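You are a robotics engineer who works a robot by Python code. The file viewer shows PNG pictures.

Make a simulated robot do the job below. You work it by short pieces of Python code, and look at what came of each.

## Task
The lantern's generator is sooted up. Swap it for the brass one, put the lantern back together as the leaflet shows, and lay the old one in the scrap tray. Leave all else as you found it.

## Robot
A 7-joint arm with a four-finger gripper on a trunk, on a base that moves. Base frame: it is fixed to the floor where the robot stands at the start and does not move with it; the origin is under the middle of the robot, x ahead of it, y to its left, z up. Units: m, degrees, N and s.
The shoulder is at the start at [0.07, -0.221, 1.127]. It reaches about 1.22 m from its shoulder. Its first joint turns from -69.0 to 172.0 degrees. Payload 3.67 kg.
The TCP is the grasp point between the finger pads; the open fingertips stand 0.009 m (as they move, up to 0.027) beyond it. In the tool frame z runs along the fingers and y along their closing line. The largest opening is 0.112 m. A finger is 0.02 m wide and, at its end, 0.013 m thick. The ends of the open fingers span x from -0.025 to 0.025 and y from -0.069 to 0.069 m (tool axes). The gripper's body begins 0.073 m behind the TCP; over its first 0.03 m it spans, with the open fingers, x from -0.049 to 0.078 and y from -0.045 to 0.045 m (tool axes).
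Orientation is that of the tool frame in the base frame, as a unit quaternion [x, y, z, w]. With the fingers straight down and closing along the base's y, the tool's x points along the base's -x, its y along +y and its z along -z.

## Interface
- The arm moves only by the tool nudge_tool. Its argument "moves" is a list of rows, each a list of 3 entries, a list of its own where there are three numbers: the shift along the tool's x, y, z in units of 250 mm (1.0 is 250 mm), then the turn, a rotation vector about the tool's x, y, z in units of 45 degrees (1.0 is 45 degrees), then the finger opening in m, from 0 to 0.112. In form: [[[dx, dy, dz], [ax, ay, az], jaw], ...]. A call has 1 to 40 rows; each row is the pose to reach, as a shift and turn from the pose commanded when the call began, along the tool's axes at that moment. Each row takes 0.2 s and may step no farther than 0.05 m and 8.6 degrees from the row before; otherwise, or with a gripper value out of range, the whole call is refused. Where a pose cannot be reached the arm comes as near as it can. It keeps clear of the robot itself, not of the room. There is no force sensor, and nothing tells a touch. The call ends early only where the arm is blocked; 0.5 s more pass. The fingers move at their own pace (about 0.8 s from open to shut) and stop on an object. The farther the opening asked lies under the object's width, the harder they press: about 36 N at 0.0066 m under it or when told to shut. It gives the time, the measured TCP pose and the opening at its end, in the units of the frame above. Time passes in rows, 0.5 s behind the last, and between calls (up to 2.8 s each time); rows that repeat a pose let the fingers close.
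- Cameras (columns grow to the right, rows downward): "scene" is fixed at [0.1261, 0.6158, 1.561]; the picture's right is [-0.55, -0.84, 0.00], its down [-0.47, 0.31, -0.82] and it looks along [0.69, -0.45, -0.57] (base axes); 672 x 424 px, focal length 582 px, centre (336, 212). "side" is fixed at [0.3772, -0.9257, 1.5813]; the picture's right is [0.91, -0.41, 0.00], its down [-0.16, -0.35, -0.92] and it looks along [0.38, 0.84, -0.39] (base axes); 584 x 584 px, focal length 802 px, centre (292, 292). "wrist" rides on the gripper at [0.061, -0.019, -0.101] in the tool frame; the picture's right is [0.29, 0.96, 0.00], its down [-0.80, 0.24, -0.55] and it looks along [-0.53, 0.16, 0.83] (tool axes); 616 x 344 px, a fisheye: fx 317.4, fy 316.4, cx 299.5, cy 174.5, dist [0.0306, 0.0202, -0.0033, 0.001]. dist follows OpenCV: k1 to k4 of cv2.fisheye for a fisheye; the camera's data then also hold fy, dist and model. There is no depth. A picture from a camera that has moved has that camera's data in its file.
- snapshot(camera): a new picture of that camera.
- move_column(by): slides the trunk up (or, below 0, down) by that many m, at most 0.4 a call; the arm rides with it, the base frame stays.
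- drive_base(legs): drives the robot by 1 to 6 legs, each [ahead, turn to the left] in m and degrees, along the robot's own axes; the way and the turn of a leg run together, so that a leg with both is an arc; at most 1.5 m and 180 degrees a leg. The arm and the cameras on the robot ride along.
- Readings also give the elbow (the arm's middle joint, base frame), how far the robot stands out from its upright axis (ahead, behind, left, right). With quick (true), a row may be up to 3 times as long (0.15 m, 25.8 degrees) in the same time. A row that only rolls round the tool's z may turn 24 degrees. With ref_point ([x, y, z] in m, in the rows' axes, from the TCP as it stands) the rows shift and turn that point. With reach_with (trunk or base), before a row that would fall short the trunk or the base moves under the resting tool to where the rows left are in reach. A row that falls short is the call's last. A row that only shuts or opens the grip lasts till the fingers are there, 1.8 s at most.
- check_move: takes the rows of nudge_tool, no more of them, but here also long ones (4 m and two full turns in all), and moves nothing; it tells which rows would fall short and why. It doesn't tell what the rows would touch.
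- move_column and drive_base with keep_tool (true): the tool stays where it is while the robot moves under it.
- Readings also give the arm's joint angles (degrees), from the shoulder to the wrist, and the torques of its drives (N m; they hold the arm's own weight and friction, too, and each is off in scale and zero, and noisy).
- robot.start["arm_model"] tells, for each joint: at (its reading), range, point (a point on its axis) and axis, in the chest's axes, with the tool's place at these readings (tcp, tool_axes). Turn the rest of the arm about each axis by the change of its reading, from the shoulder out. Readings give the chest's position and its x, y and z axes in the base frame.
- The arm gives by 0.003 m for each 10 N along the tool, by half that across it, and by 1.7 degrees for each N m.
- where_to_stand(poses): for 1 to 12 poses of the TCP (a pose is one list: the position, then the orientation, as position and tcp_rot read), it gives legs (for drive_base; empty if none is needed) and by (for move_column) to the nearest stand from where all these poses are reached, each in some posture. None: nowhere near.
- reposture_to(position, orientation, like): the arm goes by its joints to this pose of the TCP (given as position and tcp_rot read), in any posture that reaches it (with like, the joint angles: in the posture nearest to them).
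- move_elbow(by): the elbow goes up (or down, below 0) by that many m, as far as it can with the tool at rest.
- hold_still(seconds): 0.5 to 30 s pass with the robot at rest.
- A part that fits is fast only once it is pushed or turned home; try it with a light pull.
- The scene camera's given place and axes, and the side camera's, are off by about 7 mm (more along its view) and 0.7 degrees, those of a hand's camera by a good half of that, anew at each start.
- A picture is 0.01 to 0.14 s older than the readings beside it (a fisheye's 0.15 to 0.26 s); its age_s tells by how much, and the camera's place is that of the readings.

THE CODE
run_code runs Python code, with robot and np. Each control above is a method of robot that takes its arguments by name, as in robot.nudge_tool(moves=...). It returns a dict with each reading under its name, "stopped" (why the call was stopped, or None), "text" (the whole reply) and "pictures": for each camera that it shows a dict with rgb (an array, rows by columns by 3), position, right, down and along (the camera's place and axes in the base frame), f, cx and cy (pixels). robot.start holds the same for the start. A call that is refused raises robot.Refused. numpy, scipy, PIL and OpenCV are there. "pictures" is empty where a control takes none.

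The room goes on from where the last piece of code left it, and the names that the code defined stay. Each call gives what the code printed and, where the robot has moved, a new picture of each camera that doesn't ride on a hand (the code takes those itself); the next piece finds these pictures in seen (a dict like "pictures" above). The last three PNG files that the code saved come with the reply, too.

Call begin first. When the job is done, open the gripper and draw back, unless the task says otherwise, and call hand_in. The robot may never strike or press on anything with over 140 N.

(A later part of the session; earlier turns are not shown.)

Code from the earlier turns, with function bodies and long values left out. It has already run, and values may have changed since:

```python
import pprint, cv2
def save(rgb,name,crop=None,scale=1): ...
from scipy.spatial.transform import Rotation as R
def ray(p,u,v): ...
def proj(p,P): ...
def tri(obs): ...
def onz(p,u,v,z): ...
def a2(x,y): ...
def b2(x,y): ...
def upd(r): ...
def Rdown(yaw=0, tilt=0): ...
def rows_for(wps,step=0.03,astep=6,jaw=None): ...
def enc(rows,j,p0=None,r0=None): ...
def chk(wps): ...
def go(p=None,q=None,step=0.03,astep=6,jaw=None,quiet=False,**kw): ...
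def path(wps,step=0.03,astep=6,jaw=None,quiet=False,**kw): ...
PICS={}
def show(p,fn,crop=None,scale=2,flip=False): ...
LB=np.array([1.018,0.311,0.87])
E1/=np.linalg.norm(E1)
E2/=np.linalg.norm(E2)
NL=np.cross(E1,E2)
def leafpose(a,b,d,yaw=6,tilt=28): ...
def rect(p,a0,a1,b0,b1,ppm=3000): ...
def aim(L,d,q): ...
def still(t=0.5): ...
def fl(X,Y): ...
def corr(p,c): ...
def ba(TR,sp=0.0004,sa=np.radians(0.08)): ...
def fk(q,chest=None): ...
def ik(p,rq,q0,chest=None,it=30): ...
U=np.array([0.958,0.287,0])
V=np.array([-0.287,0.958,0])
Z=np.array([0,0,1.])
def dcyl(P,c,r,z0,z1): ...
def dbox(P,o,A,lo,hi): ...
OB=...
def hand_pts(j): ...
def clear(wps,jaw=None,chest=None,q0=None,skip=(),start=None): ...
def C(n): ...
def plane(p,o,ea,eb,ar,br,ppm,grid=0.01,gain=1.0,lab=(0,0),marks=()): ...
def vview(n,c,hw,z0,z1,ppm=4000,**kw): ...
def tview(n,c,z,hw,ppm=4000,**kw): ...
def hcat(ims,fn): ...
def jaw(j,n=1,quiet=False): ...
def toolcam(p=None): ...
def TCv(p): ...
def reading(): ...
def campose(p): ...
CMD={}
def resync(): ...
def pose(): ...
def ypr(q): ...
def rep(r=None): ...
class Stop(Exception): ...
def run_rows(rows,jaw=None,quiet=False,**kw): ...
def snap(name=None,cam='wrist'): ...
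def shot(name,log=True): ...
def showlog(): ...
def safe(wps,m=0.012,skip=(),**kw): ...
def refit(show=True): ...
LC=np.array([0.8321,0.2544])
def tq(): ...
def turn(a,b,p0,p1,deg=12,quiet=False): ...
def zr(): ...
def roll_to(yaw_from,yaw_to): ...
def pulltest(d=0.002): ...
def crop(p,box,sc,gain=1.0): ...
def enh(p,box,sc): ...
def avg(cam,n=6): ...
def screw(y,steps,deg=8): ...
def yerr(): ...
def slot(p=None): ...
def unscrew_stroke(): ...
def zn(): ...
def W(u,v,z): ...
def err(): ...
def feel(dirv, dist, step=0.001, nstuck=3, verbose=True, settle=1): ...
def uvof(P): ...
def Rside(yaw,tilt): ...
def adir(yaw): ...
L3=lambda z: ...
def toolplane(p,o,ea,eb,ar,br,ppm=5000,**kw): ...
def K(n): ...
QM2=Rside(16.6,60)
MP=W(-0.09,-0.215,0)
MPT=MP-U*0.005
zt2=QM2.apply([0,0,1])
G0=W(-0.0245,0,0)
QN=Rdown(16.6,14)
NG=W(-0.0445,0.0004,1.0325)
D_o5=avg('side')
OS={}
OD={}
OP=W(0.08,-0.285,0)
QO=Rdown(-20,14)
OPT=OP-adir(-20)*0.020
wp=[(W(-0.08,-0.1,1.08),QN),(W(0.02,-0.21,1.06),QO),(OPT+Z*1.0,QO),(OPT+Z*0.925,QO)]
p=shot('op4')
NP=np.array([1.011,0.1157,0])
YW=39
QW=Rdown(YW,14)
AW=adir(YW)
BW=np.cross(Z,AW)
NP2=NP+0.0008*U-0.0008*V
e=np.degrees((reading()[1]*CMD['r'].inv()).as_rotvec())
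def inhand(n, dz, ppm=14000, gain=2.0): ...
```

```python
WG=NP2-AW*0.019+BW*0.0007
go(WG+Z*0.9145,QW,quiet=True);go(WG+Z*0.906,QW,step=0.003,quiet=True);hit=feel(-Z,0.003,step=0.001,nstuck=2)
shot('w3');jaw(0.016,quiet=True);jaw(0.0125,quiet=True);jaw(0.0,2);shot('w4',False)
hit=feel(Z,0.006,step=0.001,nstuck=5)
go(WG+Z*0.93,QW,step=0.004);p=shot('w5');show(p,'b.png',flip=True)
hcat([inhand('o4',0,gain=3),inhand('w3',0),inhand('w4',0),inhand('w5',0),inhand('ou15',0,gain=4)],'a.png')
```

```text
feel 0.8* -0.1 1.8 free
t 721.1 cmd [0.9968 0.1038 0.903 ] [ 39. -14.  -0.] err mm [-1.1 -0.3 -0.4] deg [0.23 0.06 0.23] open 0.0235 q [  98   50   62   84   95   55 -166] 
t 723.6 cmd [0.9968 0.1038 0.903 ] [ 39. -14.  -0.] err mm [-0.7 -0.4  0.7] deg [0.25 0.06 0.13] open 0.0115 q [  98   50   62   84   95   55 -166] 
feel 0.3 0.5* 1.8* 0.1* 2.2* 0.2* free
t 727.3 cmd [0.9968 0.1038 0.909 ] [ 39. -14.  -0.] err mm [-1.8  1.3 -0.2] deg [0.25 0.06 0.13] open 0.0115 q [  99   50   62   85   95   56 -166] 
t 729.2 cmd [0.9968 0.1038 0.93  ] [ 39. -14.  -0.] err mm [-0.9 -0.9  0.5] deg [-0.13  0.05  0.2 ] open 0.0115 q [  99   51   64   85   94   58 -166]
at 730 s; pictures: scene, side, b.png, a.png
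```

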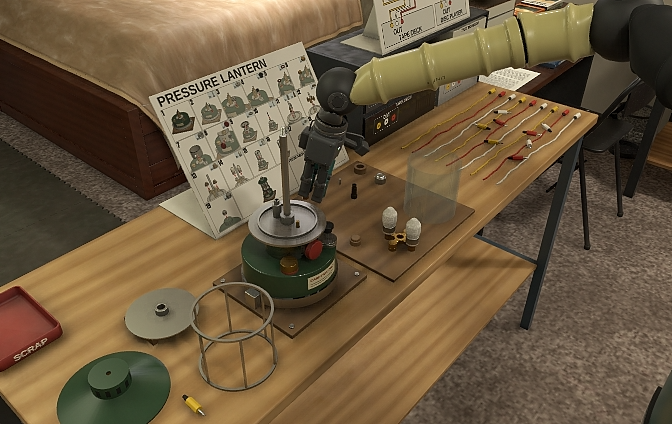

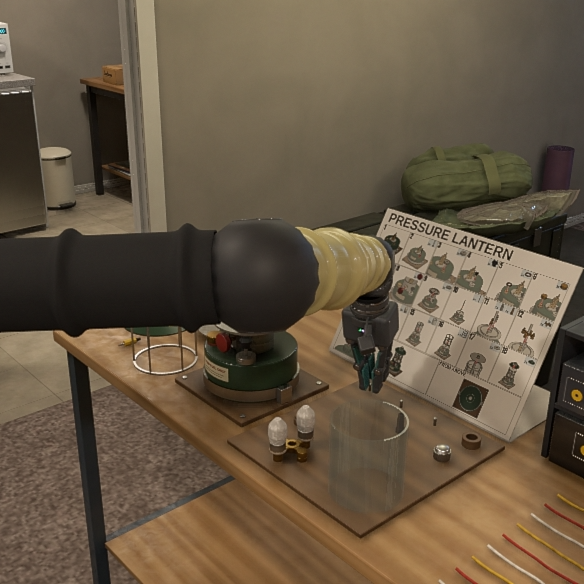

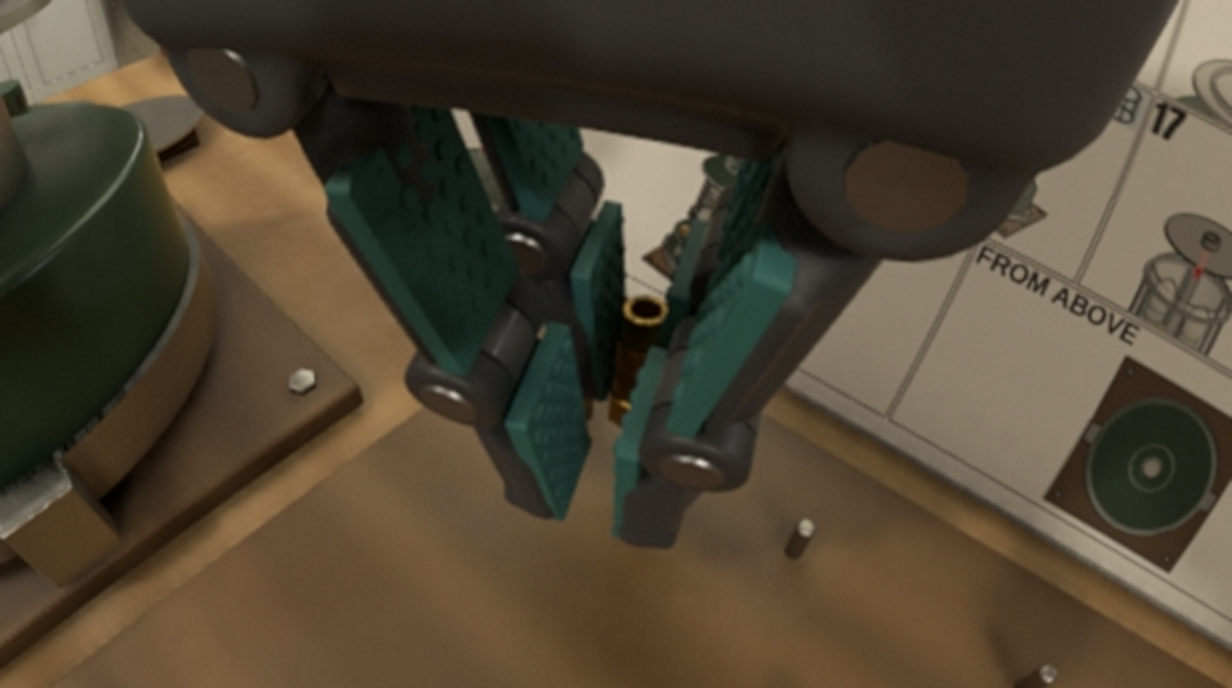

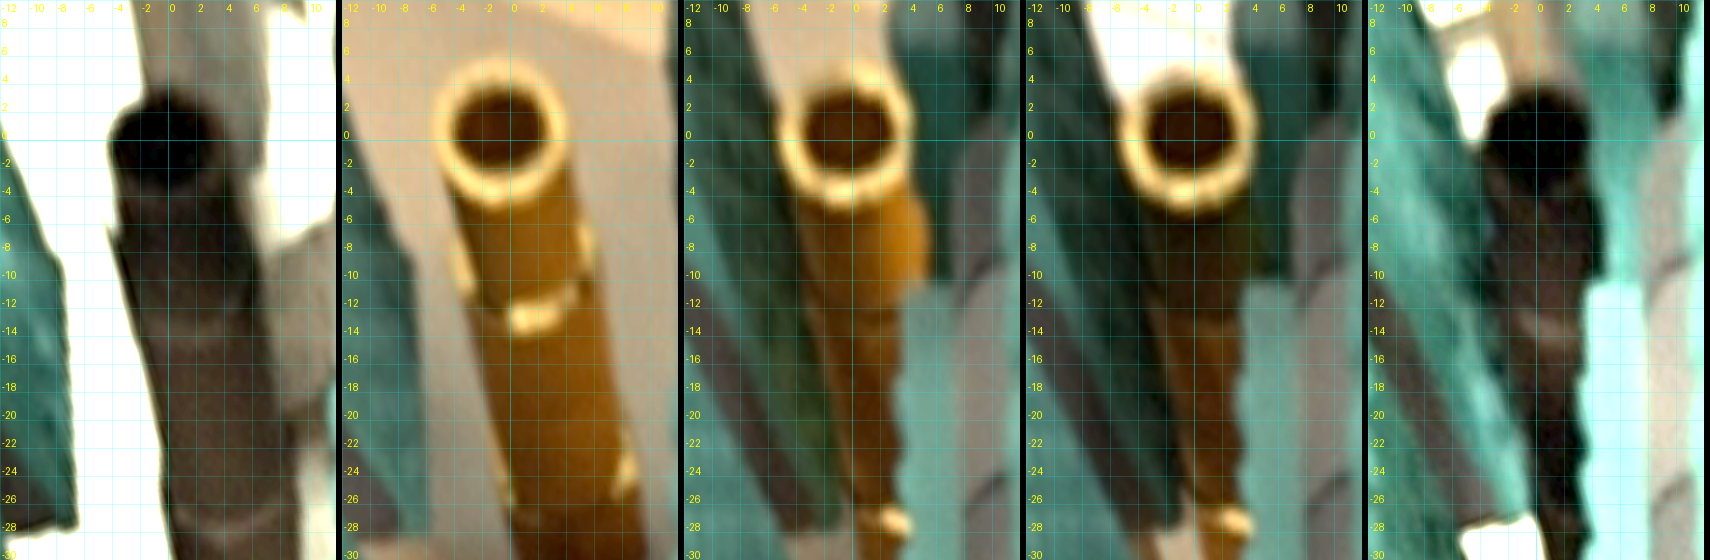

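```python
def polymask(poly):
    m=np.full((688,1232),255,np.uint8);cv2.fillPoly(m,[np.array(poly)],0);m=cv2.resize(m[::-1,::-1],(616,344),interpolation=cv2.INTER_NEAREST)
    m[:4]=0;m[-4:]=0;m[:,:4]=0;m[:,-4:]=0;return cv2.erode(m,np.ones((7,7)))>0
MCL=polymask([(105,0),(170,115),(290,145),(325,230),(400,360),(400,410),(470,445),(500,520),(560,530),(610,550),(690,560),(710,505),(765,480),(770,410),(890,270),(980,245),(1040,185),(1100,155),(1190,0)])
_uu,_vv=np.meshgrid(np.arange(616.),np.arange(344.))
def camrays(p):
    x=(_uu-p['cx'])/p['f'];y=(_vv-p['cy'])/p['fy'];td=np.hypot(x,y);th=td.copy();k=p['dist']
    for _ in range(15): th=td/(1+k[0]*th**2+k[1]*th**4+k[2]*th**6+k[3]*th**8)
    s=np.sin(th)/np.maximum(td,1e-9)
    return (x*s)[...,None]*p['right']+(y*s)[...,None]*p['down']+np.cos(th)[...,None]*p['along']
def depth(p,extra=()):
    d=camrays(p);o=p['position'];T=np.full(d.shape[:2],2.0)
    def hit(t,ok):
        nonlocal T;T=np.where(ok&(t>0.02)&(t<T),t,T)
    def disc(c,r,z):
        t=(z-o[2])/np.minimum(d[...,2],-1e-6);P=o+d*t[...,None];hit(t,np.hypot(P[...,0]-c[0],P[...,1]-c[1])<r)
    t=-o[2]/np.minimum(d[...,2],-1e-6);hit(t,t>0)
    t=(0.865-o[2])/np.minimum(d[...,2],-1e-6);P=o+d*t[...,None]-L3(0);hit(t,(P@U>-0.17)&(P@U<0.45)&(P@V<0.45)&(P@V>-1))
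    t=((LB-o)@NL)/np.minimum(d@NL,-1e-6);P=o+d*t[...,None]-LB;hit(t,(P@E1>-0.005)&(P@E1<0.42)&(P@E2>0)&(P@E2<0.3))
    disc(LC,0.086,0.945);disc(LC,0.071,0.9965)
    for c,r,z in extra: disc(c,r,z)
    return o+d*T[...,None],T
def norm_img(p,s):
    g=np.log(cv2.cvtColor(p['rgb'],cv2.COLOR_RGB2GRAY).astype(np.float32)+8)
    return cv2.GaussianBlur(g,(0,0),s)-cv2.GaussianBlur(g,(0,0),s*3.5)
def relpose(ref,cur,mask,point,extra=(),verbose=True):
    # where the hand really is now, relative to where it really was in the reference picture (base axes, at the given point)
    a=K(ref);b=PICS[cur] if isinstance(cur,str) else cur;P,T=depth(a,extra);point=np.array(point)
    t0,r0=(PICS[ref] if isinstance(ref,str) else ref)['cmd'];t1,r1=b['cmd']
    x=np.r_[t1-t0,(r1*r0.inv()).as_rotvec()]
    for s in(3,1.6,1.0):
        A_=norm_img(a,s);B_=norm_img(b,s);gy,gx=np.gradient(A_);m=cv2.erode(mask.astype(np.uint8),np.ones((int(4*s)+1,)*2))>0
        sel=m&(np.hypot(gx,gy)>np.percentile(np.hypot(gx,gy)[m],75));Ps=P[sel];Is=A_[sel];wt=np.where(T[sel]<0.3,1.0,0.6)
        def f(x):
            Q=R.from_rotvec(x[3:]).inv().apply(Ps-point-x[:3])+point;uv=proj(a,Q)
            from scipy.ndimage import map_coordinates as mc
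            return (mc(B_,[uv[:,1],uv[:,0]],order=1,mode='nearest')-Is)*wt
        for it in range(12):
            r=f(x);J=np.stack([(f(x+np.eye(6)[i]*h)-f(x-np.eye(6)[i]*h))/(2*h) for i,h in enumerate([1e-4]*3+[5e-4]*3)],1)
            w_=1/(1+(r/(1.5*np.median(np.abs(r))+1e-6)/1.5)**2);dx=-np.linalg.solve(J.T@(J*w_[:,None]),J.T@(r*w_));x=x+dx
            if np.abs(dx).max()<2e-5: break
    if verbose: print('rel uvz mm',np.round(np.array([x[:3]@U,x[:3]@V,x[2]])*1e3,2),'rot uvz deg',np.round(np.degrees([x[3:]@U,x[3:]@V,x[5]]),2),'res',round(float(np.median(np.abs(r))),4))
    return x
GB=G0+Z*1.01
for n in['ou9','ou12','ou15','ou20','ou30']: relpose('o6',n,MCL,GB)
wp=[(WG+Z*1.0,Rdown(30,14)),(W(0.05,-0.17,1.07),QN),(W(-0.08,-0.1,1.08),QN),(NG+Z*0.04-U*0.03,QN)]
safe(wp,m=0.015);go(NG+Z*0.03,QN,step=0.006);shot('x30');relpose('ou30','x30',MCL,GB)
go(NG+Z*0.02,QN,step=0.003);shot('x20');x=relpose('ou20','x20',MCL,GB)
D_=avg('side');S_=avg('scene')
hcat([crop(OD[20],(222,295,257,330),11,1.3),crop(D_,(222,295,257,330),11,1.3),crop(OS[20],(280,197,315,232),11,1.3),crop(S_,(280,197,315,232),11,1.3)],'a.png')
```

```text
rel uvz mm [-0.2  -0.19  3.39] rot uvz deg [ 0.02 -0.01  0.  ] res 0.0079
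rel uvz mm [0.22 0.23 5.98] rot uvz deg [ 0.02 -0.02 -0.  ] res 0.0091
rel uvz mm [ 0.13 -0.22  9.9 ] rot uvz deg [0.02 0.   0.  ] res 0.0103
rel uvz mm [ 0.62 -0.42 14.39] rot uvz deg [ 0.01 -0.01  0.01] res 0.011
rel uvz mm [-0.39 -0.5  24.32] rot uvz deg [0.02 0.02 0.  ] res 0.0134
clear {'hand:globe': 0.022, 'hand:top': 0.04} ikerr 0.0 q [ 114.   47.   65.  118.   87.   72. -108.] elbow [ 0.63 -0.25  1.39]
t 733.4 cmd [0.7606 0.2334 1.0725] [ 16.6 -14.    0. ] err mm [0.1 1.6 1.4] deg [0.03 0.07 0.09] open 0.0115 q [ 114   47   64  118   87   71 -108] 
t 735.1 cmd [0.7894 0.242  1.0625] [ 16.6 -14.    0. ] err mm [-0.3  0.4  0.1] deg [0.01 0.07 0.2 ] open 0.0115 q [ 112   46   64  113   87   70 -110] 
rel uvz mm [ 0.1   1.59 -0.19] rot uvz deg [0.07 0.1  0.11] res 0.0063
t 736.6 cmd [0.7894 0.242  1.0525] [ 16.6 -14.    0. ] err mm [-0.1  0.9 -0.1] deg [0.01 0.07 0.2 ] open 0.0115 q [ 112   46   64  114   86   70 -110] 
rel uvz mm [-1.53  1.72 -0.18] rot uvz deg [0.05 0.12 0.12] res 0.0082
at 737 s; pictures: scene, side, a.png
```

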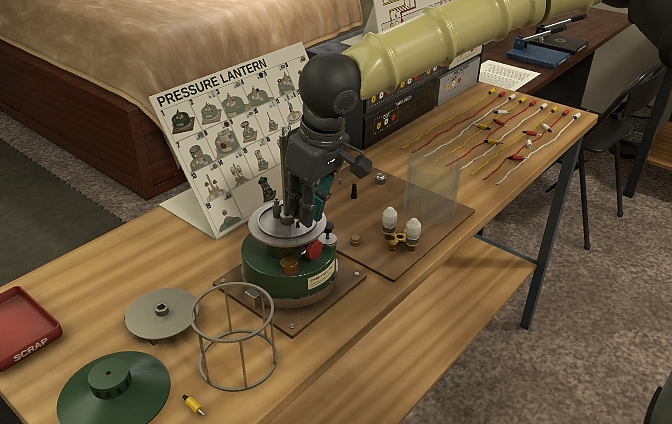

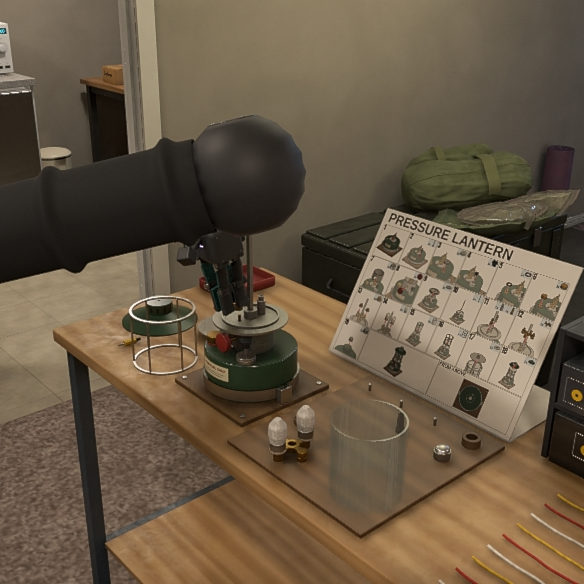

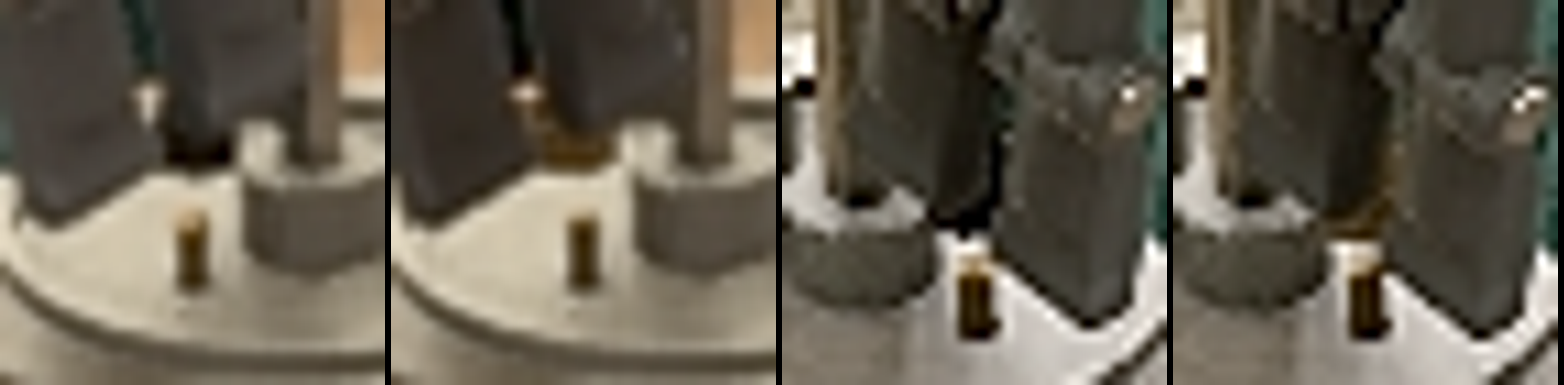

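```python
REF={'o5':np.zeros(3)}
x6=relpose('o5','o6',MCL,GB)[:3]
for n in['ou9','ou12','ou15','ou20']: REF[n]=x6+relpose('o6',n,MCL,GB,verbose=False)[:3]
REF['o6']=x6
def uvz(d): return np.round(np.array([d@U,d@V,d[2]])*1e3,2)
def where(refs,mask,point,extra=()):
    p=shot(None,False);z=pose()[0][2]
    n=min(refs,key=lambda n:abs(PICS[n]['cmd'][0][2]-z))
    d=refs[n]+relpose(n,p,mask,point,extra,verbose=False)[:3]
    print('  cmd',uvz(pose()[0]-L3(0)),'true rel',uvz(d),'via',n);return d
TG=-0.0004*U
d=where(REF,MCL,GB)
for zt_ in[0.018,0.0165,0.015,0.014]:
    e=TG-d;e[2]=0
    go(pose()[0]+0.8*e+Z*(zt_-d[2])*0.9,QN,quiet=True);d=where(REF,MCL,GB)
D_=avg('side');S_=avg('scene')
hcat([crop(OD[15],(222,295,257,330),11,1.3),crop(D_,(222,295,257,330),11,1.3),crop(OS[15],(280,197,315,232),11,1.3),crop(S_,(280,197,315,232),11,1.3)],'a.png')
```

```text
rel uvz mm [0.35 0.12 5.63] rot uvz deg [ 0.02 -0.02 -0.  ] res 0.0095
  cmd [ -44.51    0.4  1052.5 ] true rel [-0.51  1.37 19.89] via ou20
  cmd [ -44.42   -0.69 1050.8 ] true rel [-0.79  0.02 18.12] via ou20
  cmd [ -44.11   -0.71 1049.34] true rel [-0.22  0.35 16.34] via ou15
  cmd [ -44.25   -0.99 1048.13] true rel [ 0.12 -0.13 15.88] via ou15
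  cmd [ -44.67   -0.88 1046.44] true rel [-1.04 -0.57 14.36] via ou15
at 742 s; pictures: scene, side, a.png
```

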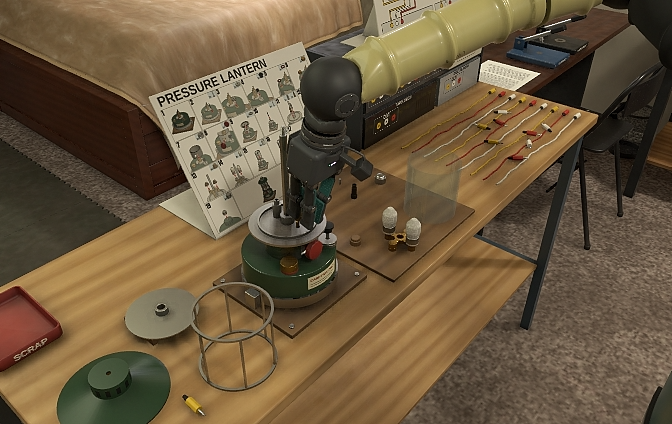

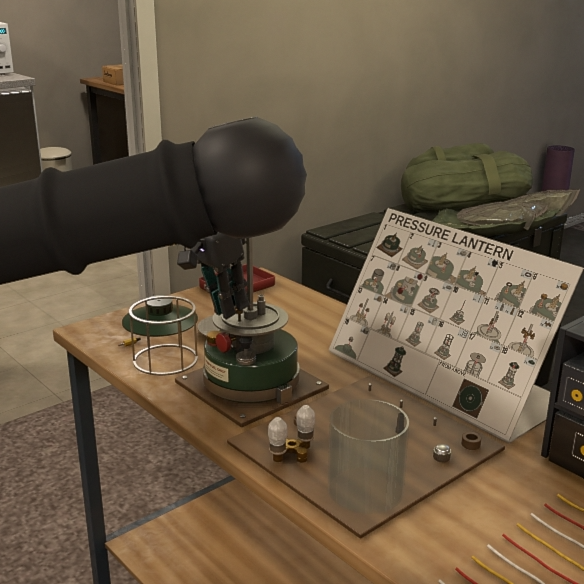

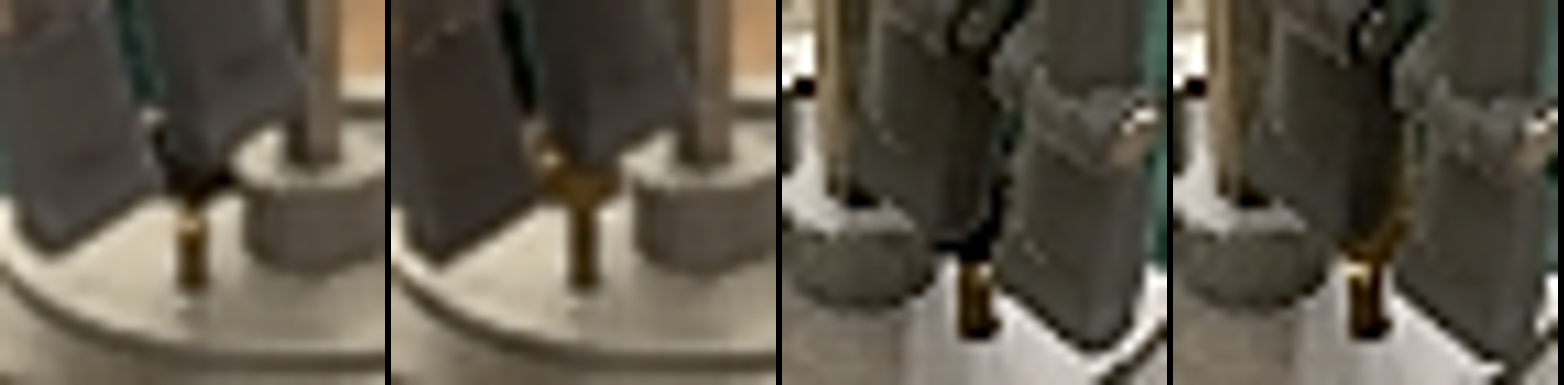

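```python
def descend(refs,mask,point,TG,zend,step=0.001,gain=0.45,maxlag=0.0028,extra=(),d=None):
    if d is None: d=where(refs,mask,point,extra)
    off=pose()[0][2]-d[2]
    while d[2]>zend:
        e=TG-d;e[2]=0
        go(pose()[0]+gain*e-Z*step,quiet=True);d=where(refs,mask,point,extra)
        lag=d[2]-(pose()[0][2]-off)
        if lag>maxlag: print('BLOCKED lag',round(lag*1e3,1));break
    return d
d=descend(REF,MCL,GB,TG,0.006,d=d)
p=shot('x6',False)
hcat([inhand('w5',0),inhand('x6',0),crop(avg('side'),(222,295,257,330),15,1.3)],'a.png')
```

```text
cmd [ -44.38   -0.62 1045.44] true rel [-0.7   0.25 13.08] via ou12
  cmd [ -44.25   -0.74 1044.44] true rel [-0.83 -0.02 12.21] via ou12
  cmd [ -44.05   -0.73 1043.44] true rel [-0.58 -0.5  10.65] via ou12
  cmd [ -43.97   -0.5  1042.44] true rel [-0.76 -0.19 10.66] via ou9
  cmd [ -43.81   -0.42 1041.44] true rel [-0.26  0.1   9.97] via ou9
  cmd [ -43.87   -0.46 1040.44] true rel [-0.18  0.12  7.53] via ou9
  cmd [ -43.97   -0.51 1039.44] true rel [-0.37  0.49  7.42] via o6
  cmd [ -43.98   -0.73 1038.44] true rel [-0.1   0.03  5.82] via o6
at 750 s; pictures: scene, side, a.png
```

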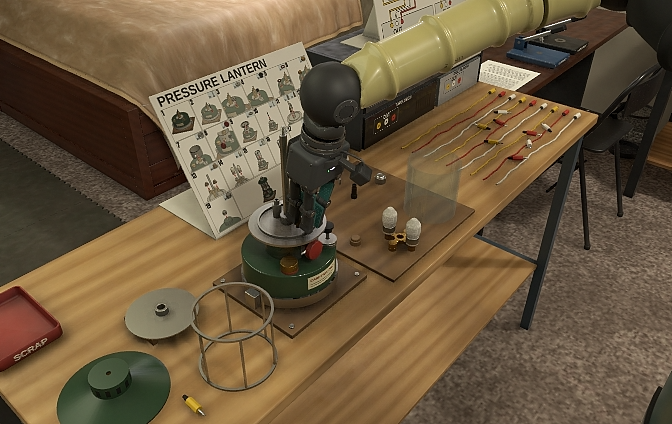

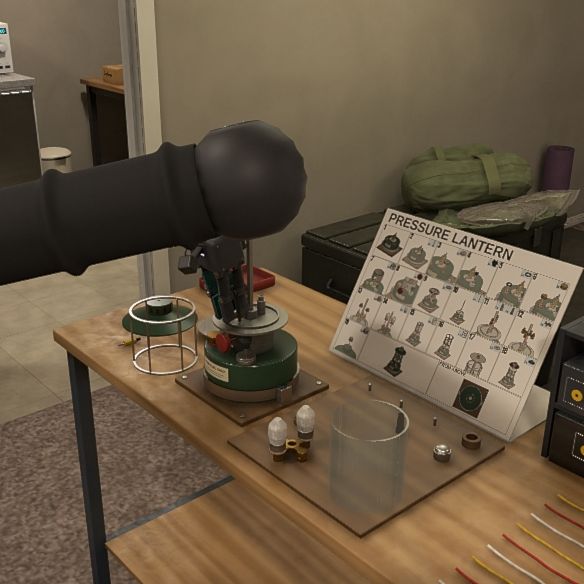

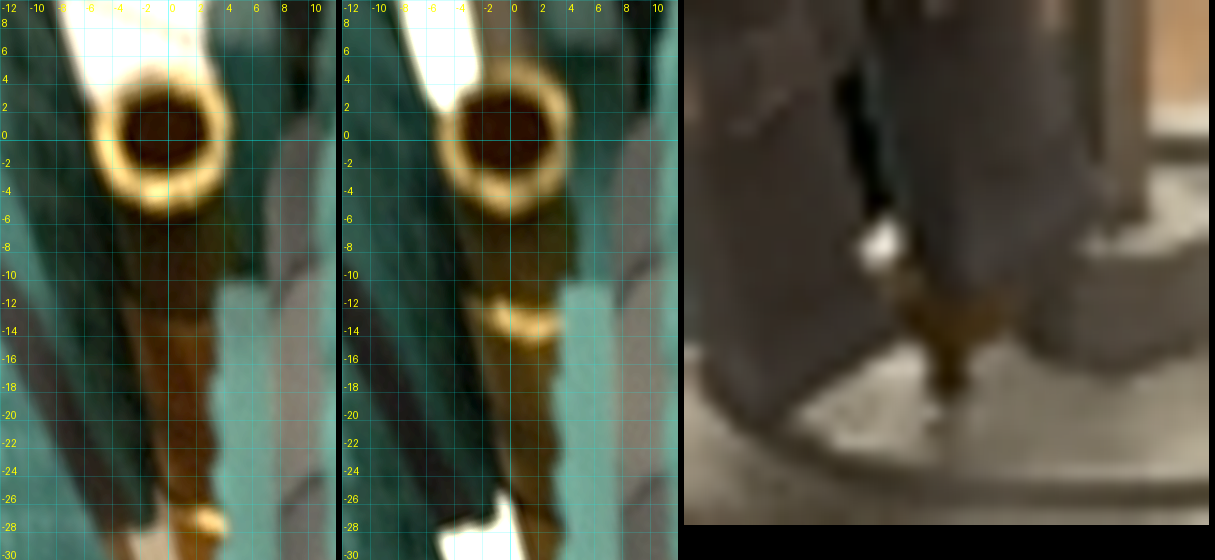

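```python
d=descend(REF,MCL,GB,TG,-0.004,d=d,gain=0.25,maxlag=0.0048);print(tq())
p=shot('x0',False)
hcat([inhand('x6',0),inhand('x0',0),crop(avg('side'),(222,295,257,330),13,1.3),crop(D_o5,(222,295,257,330),13,1.3)],'a.png')
```

```text
cmd [ -44.06   -0.74 1037.44] true rel [-0.32  0.33  5.54] via o6
  cmd [ -44.08   -0.82 1036.44] true rel [-0.   -0.08  3.97] via o6
  cmd [ -44.18   -0.8  1035.44] true rel [ 0.04 -0.15  2.22] via o5
  cmd [ -44.29   -0.77 1034.44] true rel [-0.2   0.13  1.84] via o5
  cmd [ -44.34   -0.8  1033.44] true rel [-0.   -0.09 -0.35] via o5
  cmd [ -44.44   -0.78 1032.44] true rel [-0.22  0.22 -0.66] via o5
  cmd [ -44.48   -0.83 1031.44] true rel [-0.3   0.33 -1.56] via o5
  cmd [ -44.51   -0.91 1030.44] true rel [-0.31  0.34 -1.56] via o5
  cmd [ -44.53   -1.   1029.44] true rel [-0.34  0.37 -1.54] via o5
  cmd [ -44.55   -1.09 1028.44] true rel [-0.36  0.34 -1.53] via o5
  cmd [ -44.56   -1.17 1027.44] true rel [-0.32  0.34 -1.55] via o5
  cmd [ -44.58   -1.26 1026.44] true rel [-0.31  0.35 -1.55] via o5
  cmd [ -44.6    -1.35 1025.44] true rel [-0.34  0.33 -1.51] via o5
BLOCKED lag 5.7
[26.28 -8.01  6.92 -0.15  1.22 -0.25 -0.02]
at 763 s; pictures: scene, side, a.png
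```

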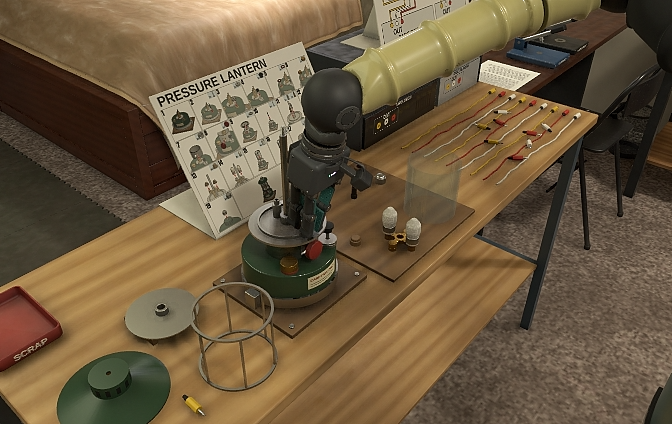

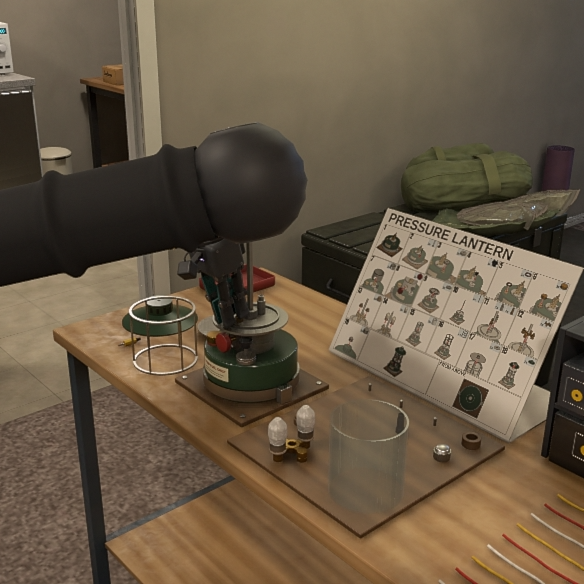

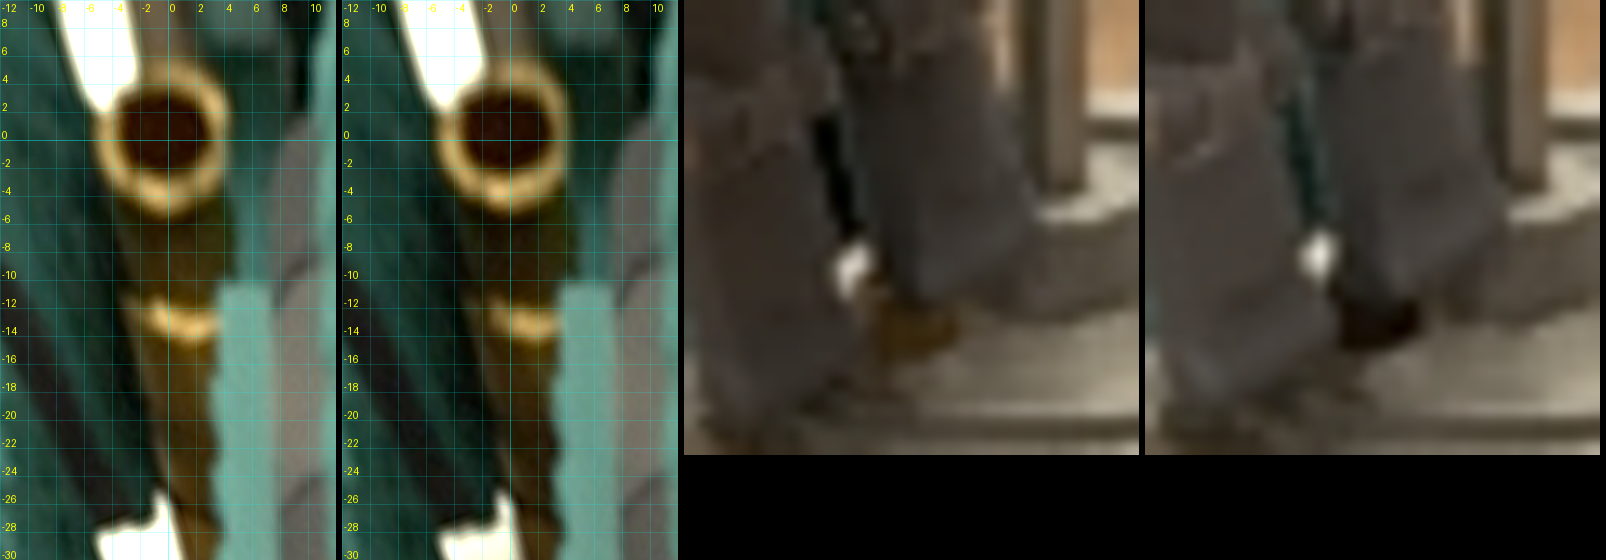

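```python
p0=W(-0.0444,-0.0008,0)
for z in [1.029,1.031,1.032,1.0325,1.033,1.0335,1.034]:
    go(p0+Z*z,QN,quiet=True);d=where(REF,MCL,GB);print('     ',tq()[:4])
    if d[2]>-0.0008: break
for z in [1.032,1.030,1.028,1.026]:
    go(p0+Z*z,QN,quiet=True);d=where(REF,MCL,GB)
```

```text
cmd [ -44.41   -0.8  1029.  ] true rel [-0.27  0.34 -1.57] via o5
      [28.8  -7.57  9.7  -1.71]
  cmd [ -44.41   -0.8  1031.  ] true rel [-0.23  0.19 -1.6 ] via o5
      [31.34 -7.36 10.15 -1.87]
  cmd [ -44.41   -0.8  1032.  ] true rel [-0.28  0.33 -1.3 ] via o5
      [32.6  -6.36 12.56 -2.11]
  cmd [ -44.41   -0.8  1032.5 ] true rel [-0.28  0.35 -1.22] via o5
      [30.65 -8.72 13.22 -1.83]
  cmd [ -44.41   -0.8  1033.  ] true rel [-0.32  0.34 -1.  ] via o5
      [32.54 -7.47 12.77 -0.76]
  cmd [ -44.41   -0.8  1033.5 ] true rel [-0.34  0.33  0.07] via o5
      [31.07 -7.34 11.94 -0.79]
  cmd [ -44.41   -0.8  1032.  ] true rel [-0.09 -0.04 -1.02] via o5
  cmd [ -44.41   -0.8  1030.  ] true rel [-0.26  0.21 -1.57] via o5
  cmd [ -44.41   -0.8  1028.  ] true rel [-0.26  0.21 -1.57] via o5
  cmd [ -44.41   -0.8  1026.  ] true rel [-0.24  0.21 -1.55] via o5
at 772 s; pictures: scene, side
```

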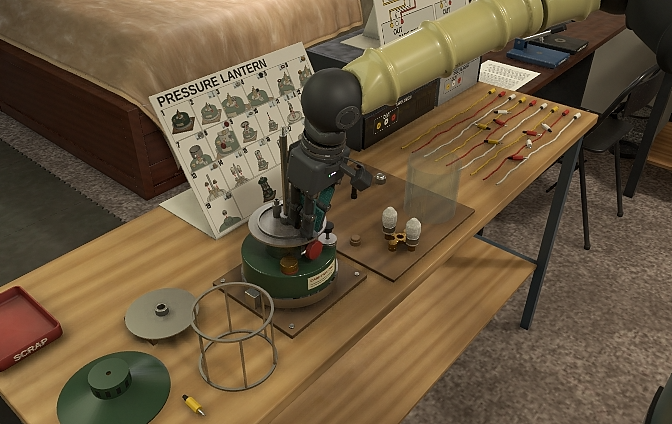

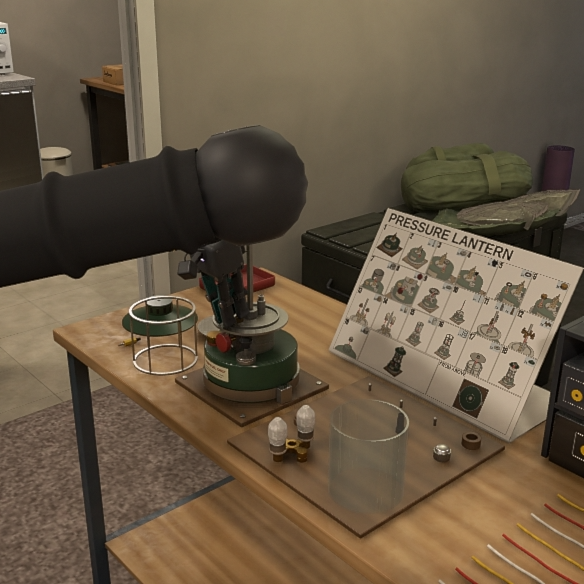

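```python
go(p0+Z*1.0305,QN,quiet=True);jaw(0.0145,quiet=True);jaw(0.024,quiet=True);shot('x7',False)
go(p0+Z*1.045,QN,step=0.003,quiet=True);go(W(-0.08,0,1.06),QN,step=0.008);jaw(0.08,quiet=True)
safe([aim(G0+Z*1.033,0.17,Rdown(8,45))]);shot('y0')
safe([aim(G0+Z*1.033,0.17,Rdown(48,45))]);shot('y1')
hcat([vview(K(n),G0+U*0.008,0.02,0.985,1.045,10000,gain=1.5,grid=0.005) for n in['o0','y0','o1','y1']],'b.png')
hcat([vview(K(n),G0+U*0.012,0.03,0.985,1.045,12000,gain=1.5,grid=0.005) for n in['o1','y1']],'c.png')
```

```text
t 777.2 cmd [0.7555 0.2314 1.06  ] [ 16.6 -14.    0. ] err mm [-1.3 -0.3 -1.4] deg [-0.25  0.26  0.18] open 0.0247 q [ 113   48   64  118   86   71 -107] 
clear {'hand:globe': 0.018} ikerr 0.0 q [111.  47.  58. 130.  44.  76. -74.] elbow [ 0.64 -0.24  1.38]
t 779.5 cmd [0.7611 0.2324 1.0438] [  8. -45.   0.] err mm [-1.5 -0.9  0.9] deg [-0.07  0.2  -0.07] open 0.0801 q [110  47  59 130  44  76 -74] 
clear {'hand:globe': 0.018} ikerr 0.0 q [ 118.   61.   50.  127.   51.   37. -121.] elbow [ 0.57 -0.35  1.37]
t 781.9 cmd [0.7818 0.2054 1.0438] [ 48. -45.   0.] err mm [-1.9 -0.2 -0.3] deg [-0.2  -0.07  0.34] open 0.0801 q [ 118   61   50  127   51   37 -122] 
 right [ 0.297  -0.9549] az 17.3 D 0.1751 camz 1.0757
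 right [ 0.297  -0.9549] az 17.3 D 0.1751 camz 1.0757
 right [ 0.825  -0.5652] az 55.6 D 0.1733 camz 1.0757
 right [ 0.825  -0.5652] az 55.6 D 0.1733 camz 1.0757
 right [ 0.8168 -0.5769] az 54.8 D 0.1764 camz 1.0757
 right [ 0.8168 -0.5769] az 54.8 D 0.1764 camz 1.0757
at 782 s; pictures: scene, side, b.png, c.png
```

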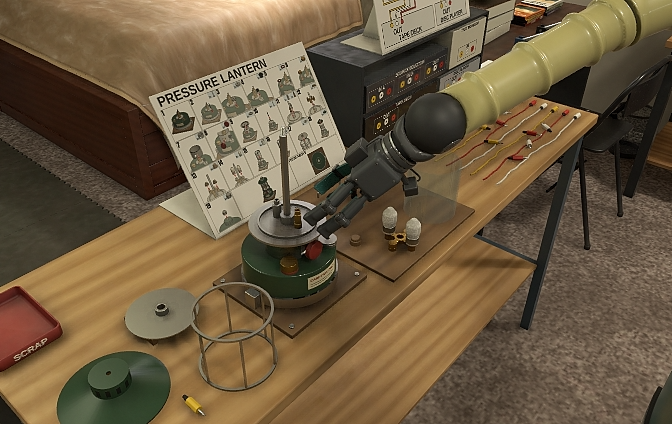

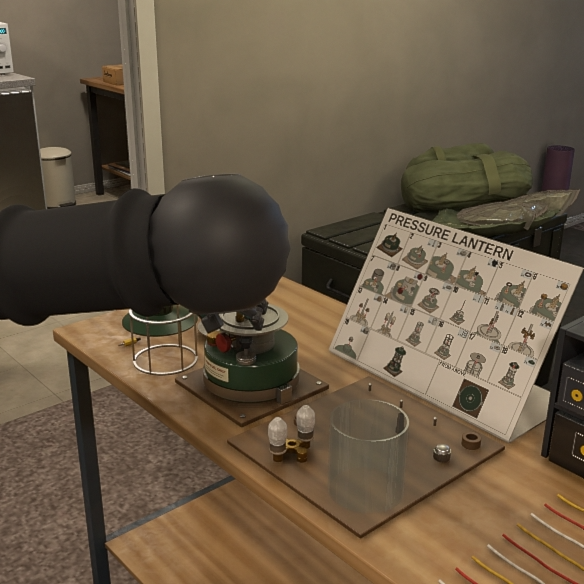

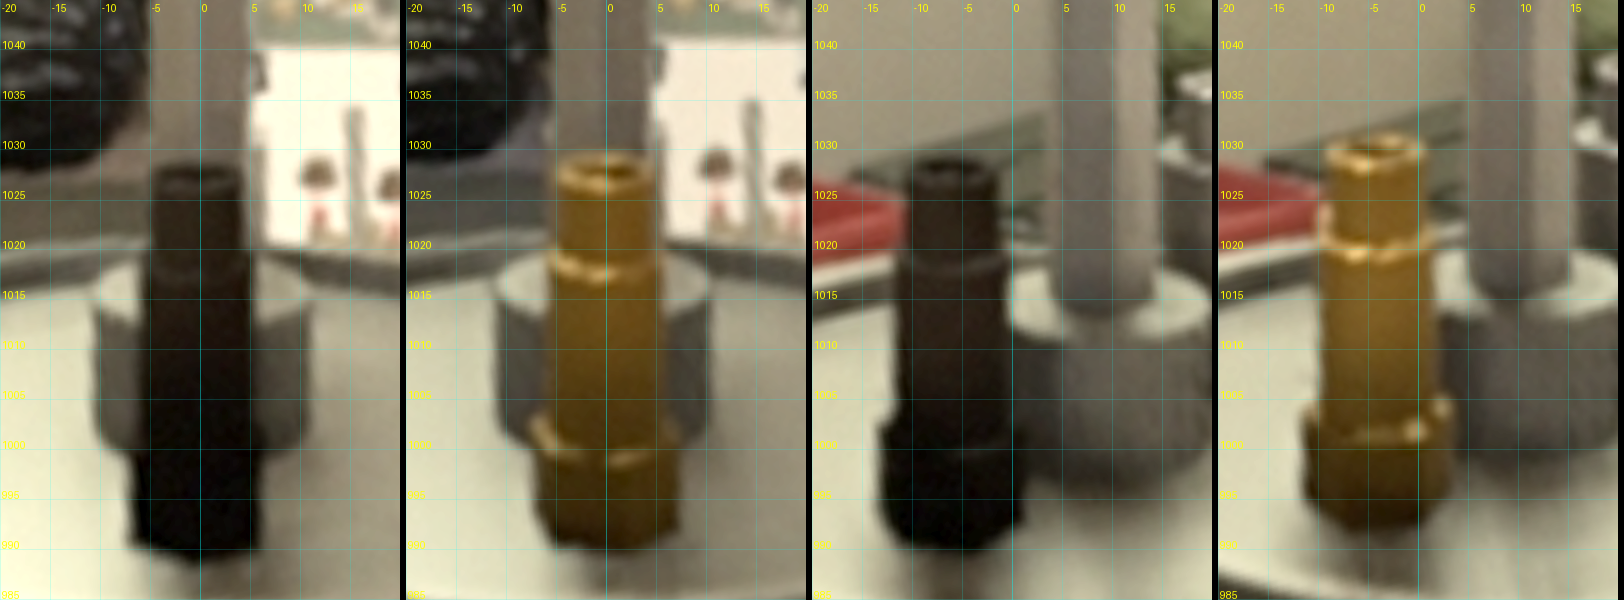

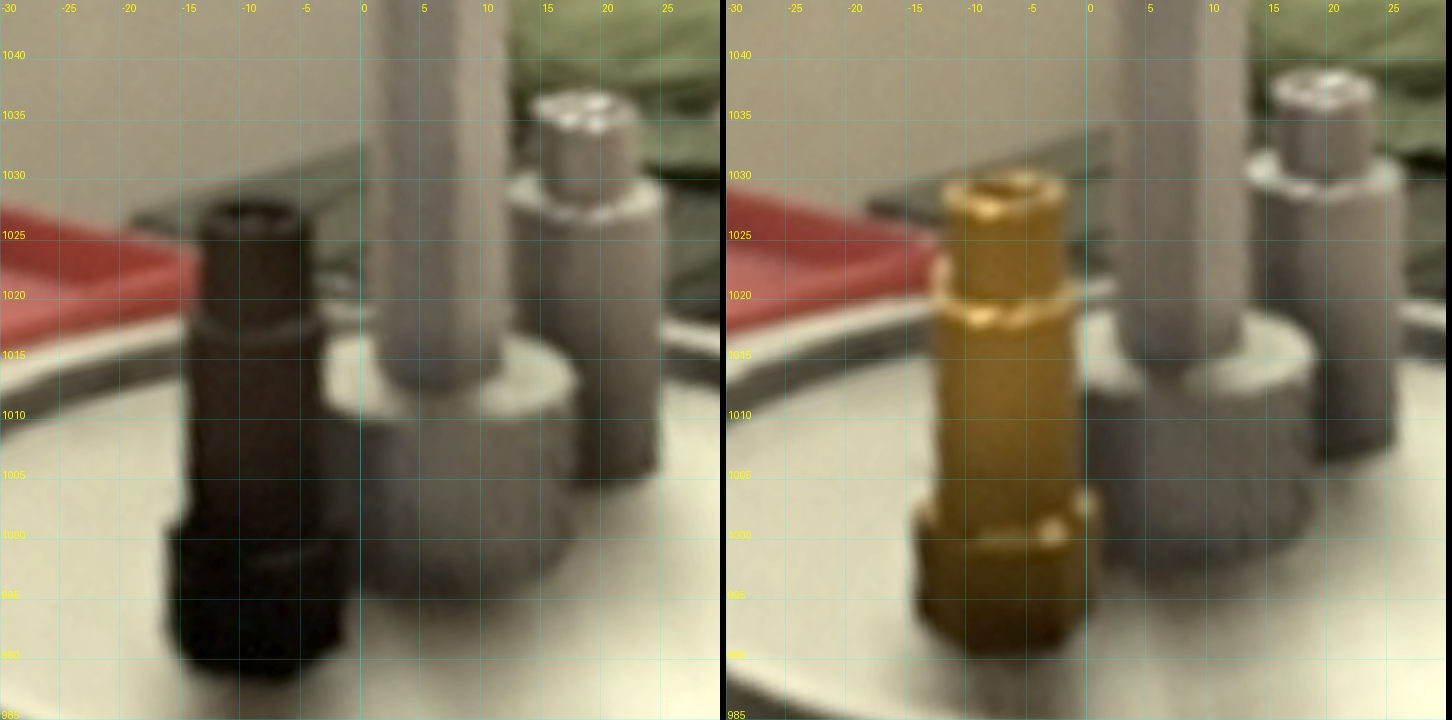

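```python
def polymask2(polys):
    m=np.full((688,1232),255,np.uint8)
    for q in polys: cv2.fillPoly(m,[np.array(q)],0)
    m=cv2.resize(m,(616,344),interpolation=cv2.INTER_NEAREST);m[:4]=0;m[-4:]=0;m[:,:4]=0;m[:,-4:]=0
    return cv2.erode(m,np.ones((5,5)))>0
BODY=[(45,688),(110,560),(200,490),(225,440),(220,170),(310,140),(390,95),(480,100),(505,120),(480,260),(445,430),(455,520),(740,555),(705,400),(715,310),(745,290),(745,260),(780,200),(850,215),(930,325),(1015,360),(1010,540),(1070,620),(1120,688)]
MANI=[(440,330),(470,270),(555,250),(565,120),(610,50),(690,35),(745,120),(700,230),(680,280),(735,360),(720,470),(620,525),(520,520),(500,380),(450,380)]
ROD=[(580,290),(700,0),(850,0),(660,300)]
MMA=polymask2([BODY,MANI,ROD])
GLM=[(850,300),(1170,0),(1232,0),(1232,560),(900,600)]
MMB=polymask2([BODY,MANI,GLM])
wp=[(W(-0.13,-0.05,1.1),Rdown(16.6,15)),(W(-0.14,-0.1,1.13),Rdown(-40)),(W(-0.15,-0.15,1.13),Rdown(-120)),(W(-0.16,-0.2,1.08),Rside(16.6,30)),(MPT+Z*0.915-zt2*0.09,QM2)]
safe(wp,m=0.012)
go(MPT+Z*0.908-zt2*0.03,QM2,step=0.01);go(MPT+Z*0.9055,QM2,step=0.005)
RM={'mp3':np.zeros(3)};MPB=MP+Z*0.88
d=where(RM,MMB,MPB);x=relpose('mp3',shot('mq0',False),MMB,MPB)
hcat([crop(PICS[n],(180,0,440,290),3,1.3) for n in['mp3','mq0']],'a.png')
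```

```text
clear {'hand:globe': 0.03, 'hand:maniT': 0.044} ikerr 0.0 q [124.  83.  24. 140.  -2.  56. 100.] elbow [ 0.44 -0.48  1.27]
t 792.6 cmd [ 0.7281 -0.0011  0.96  ] [-163.4   60.     0. ] err mm [-0.8  0.   0.3] deg [ 0.1   0.25 -0.05] open 0.0801 q [125  83  23 141  -2  56  99] 
t 794.5 cmd [0.7779 0.0137 0.923 ] [-163.4   60.     0. ] err mm [-2.3 -0.8 -0.7] deg [0.24 0.27 0.16] open 0.0801 q [117  73  27 133  -6  55 110] 
t 796.3 cmd [0.8028 0.0212 0.9055] [-163.4   60.     0. ] err mm [-0.2 -0.2  0.1] deg [0.24 0.27 0.16] open 0.0801 q [113  69  29 129  -7  54 114] 
  cmd [ -95.01 -215.03  905.5 ] true rel [-1.1  -0.24  2.16] via mp3
rel uvz mm [-1.22 -0.29  2.29] rot uvz deg [0.28 0.34 0.14] res 0.0096
at 797 s; pictures: scene, side, a.png
```

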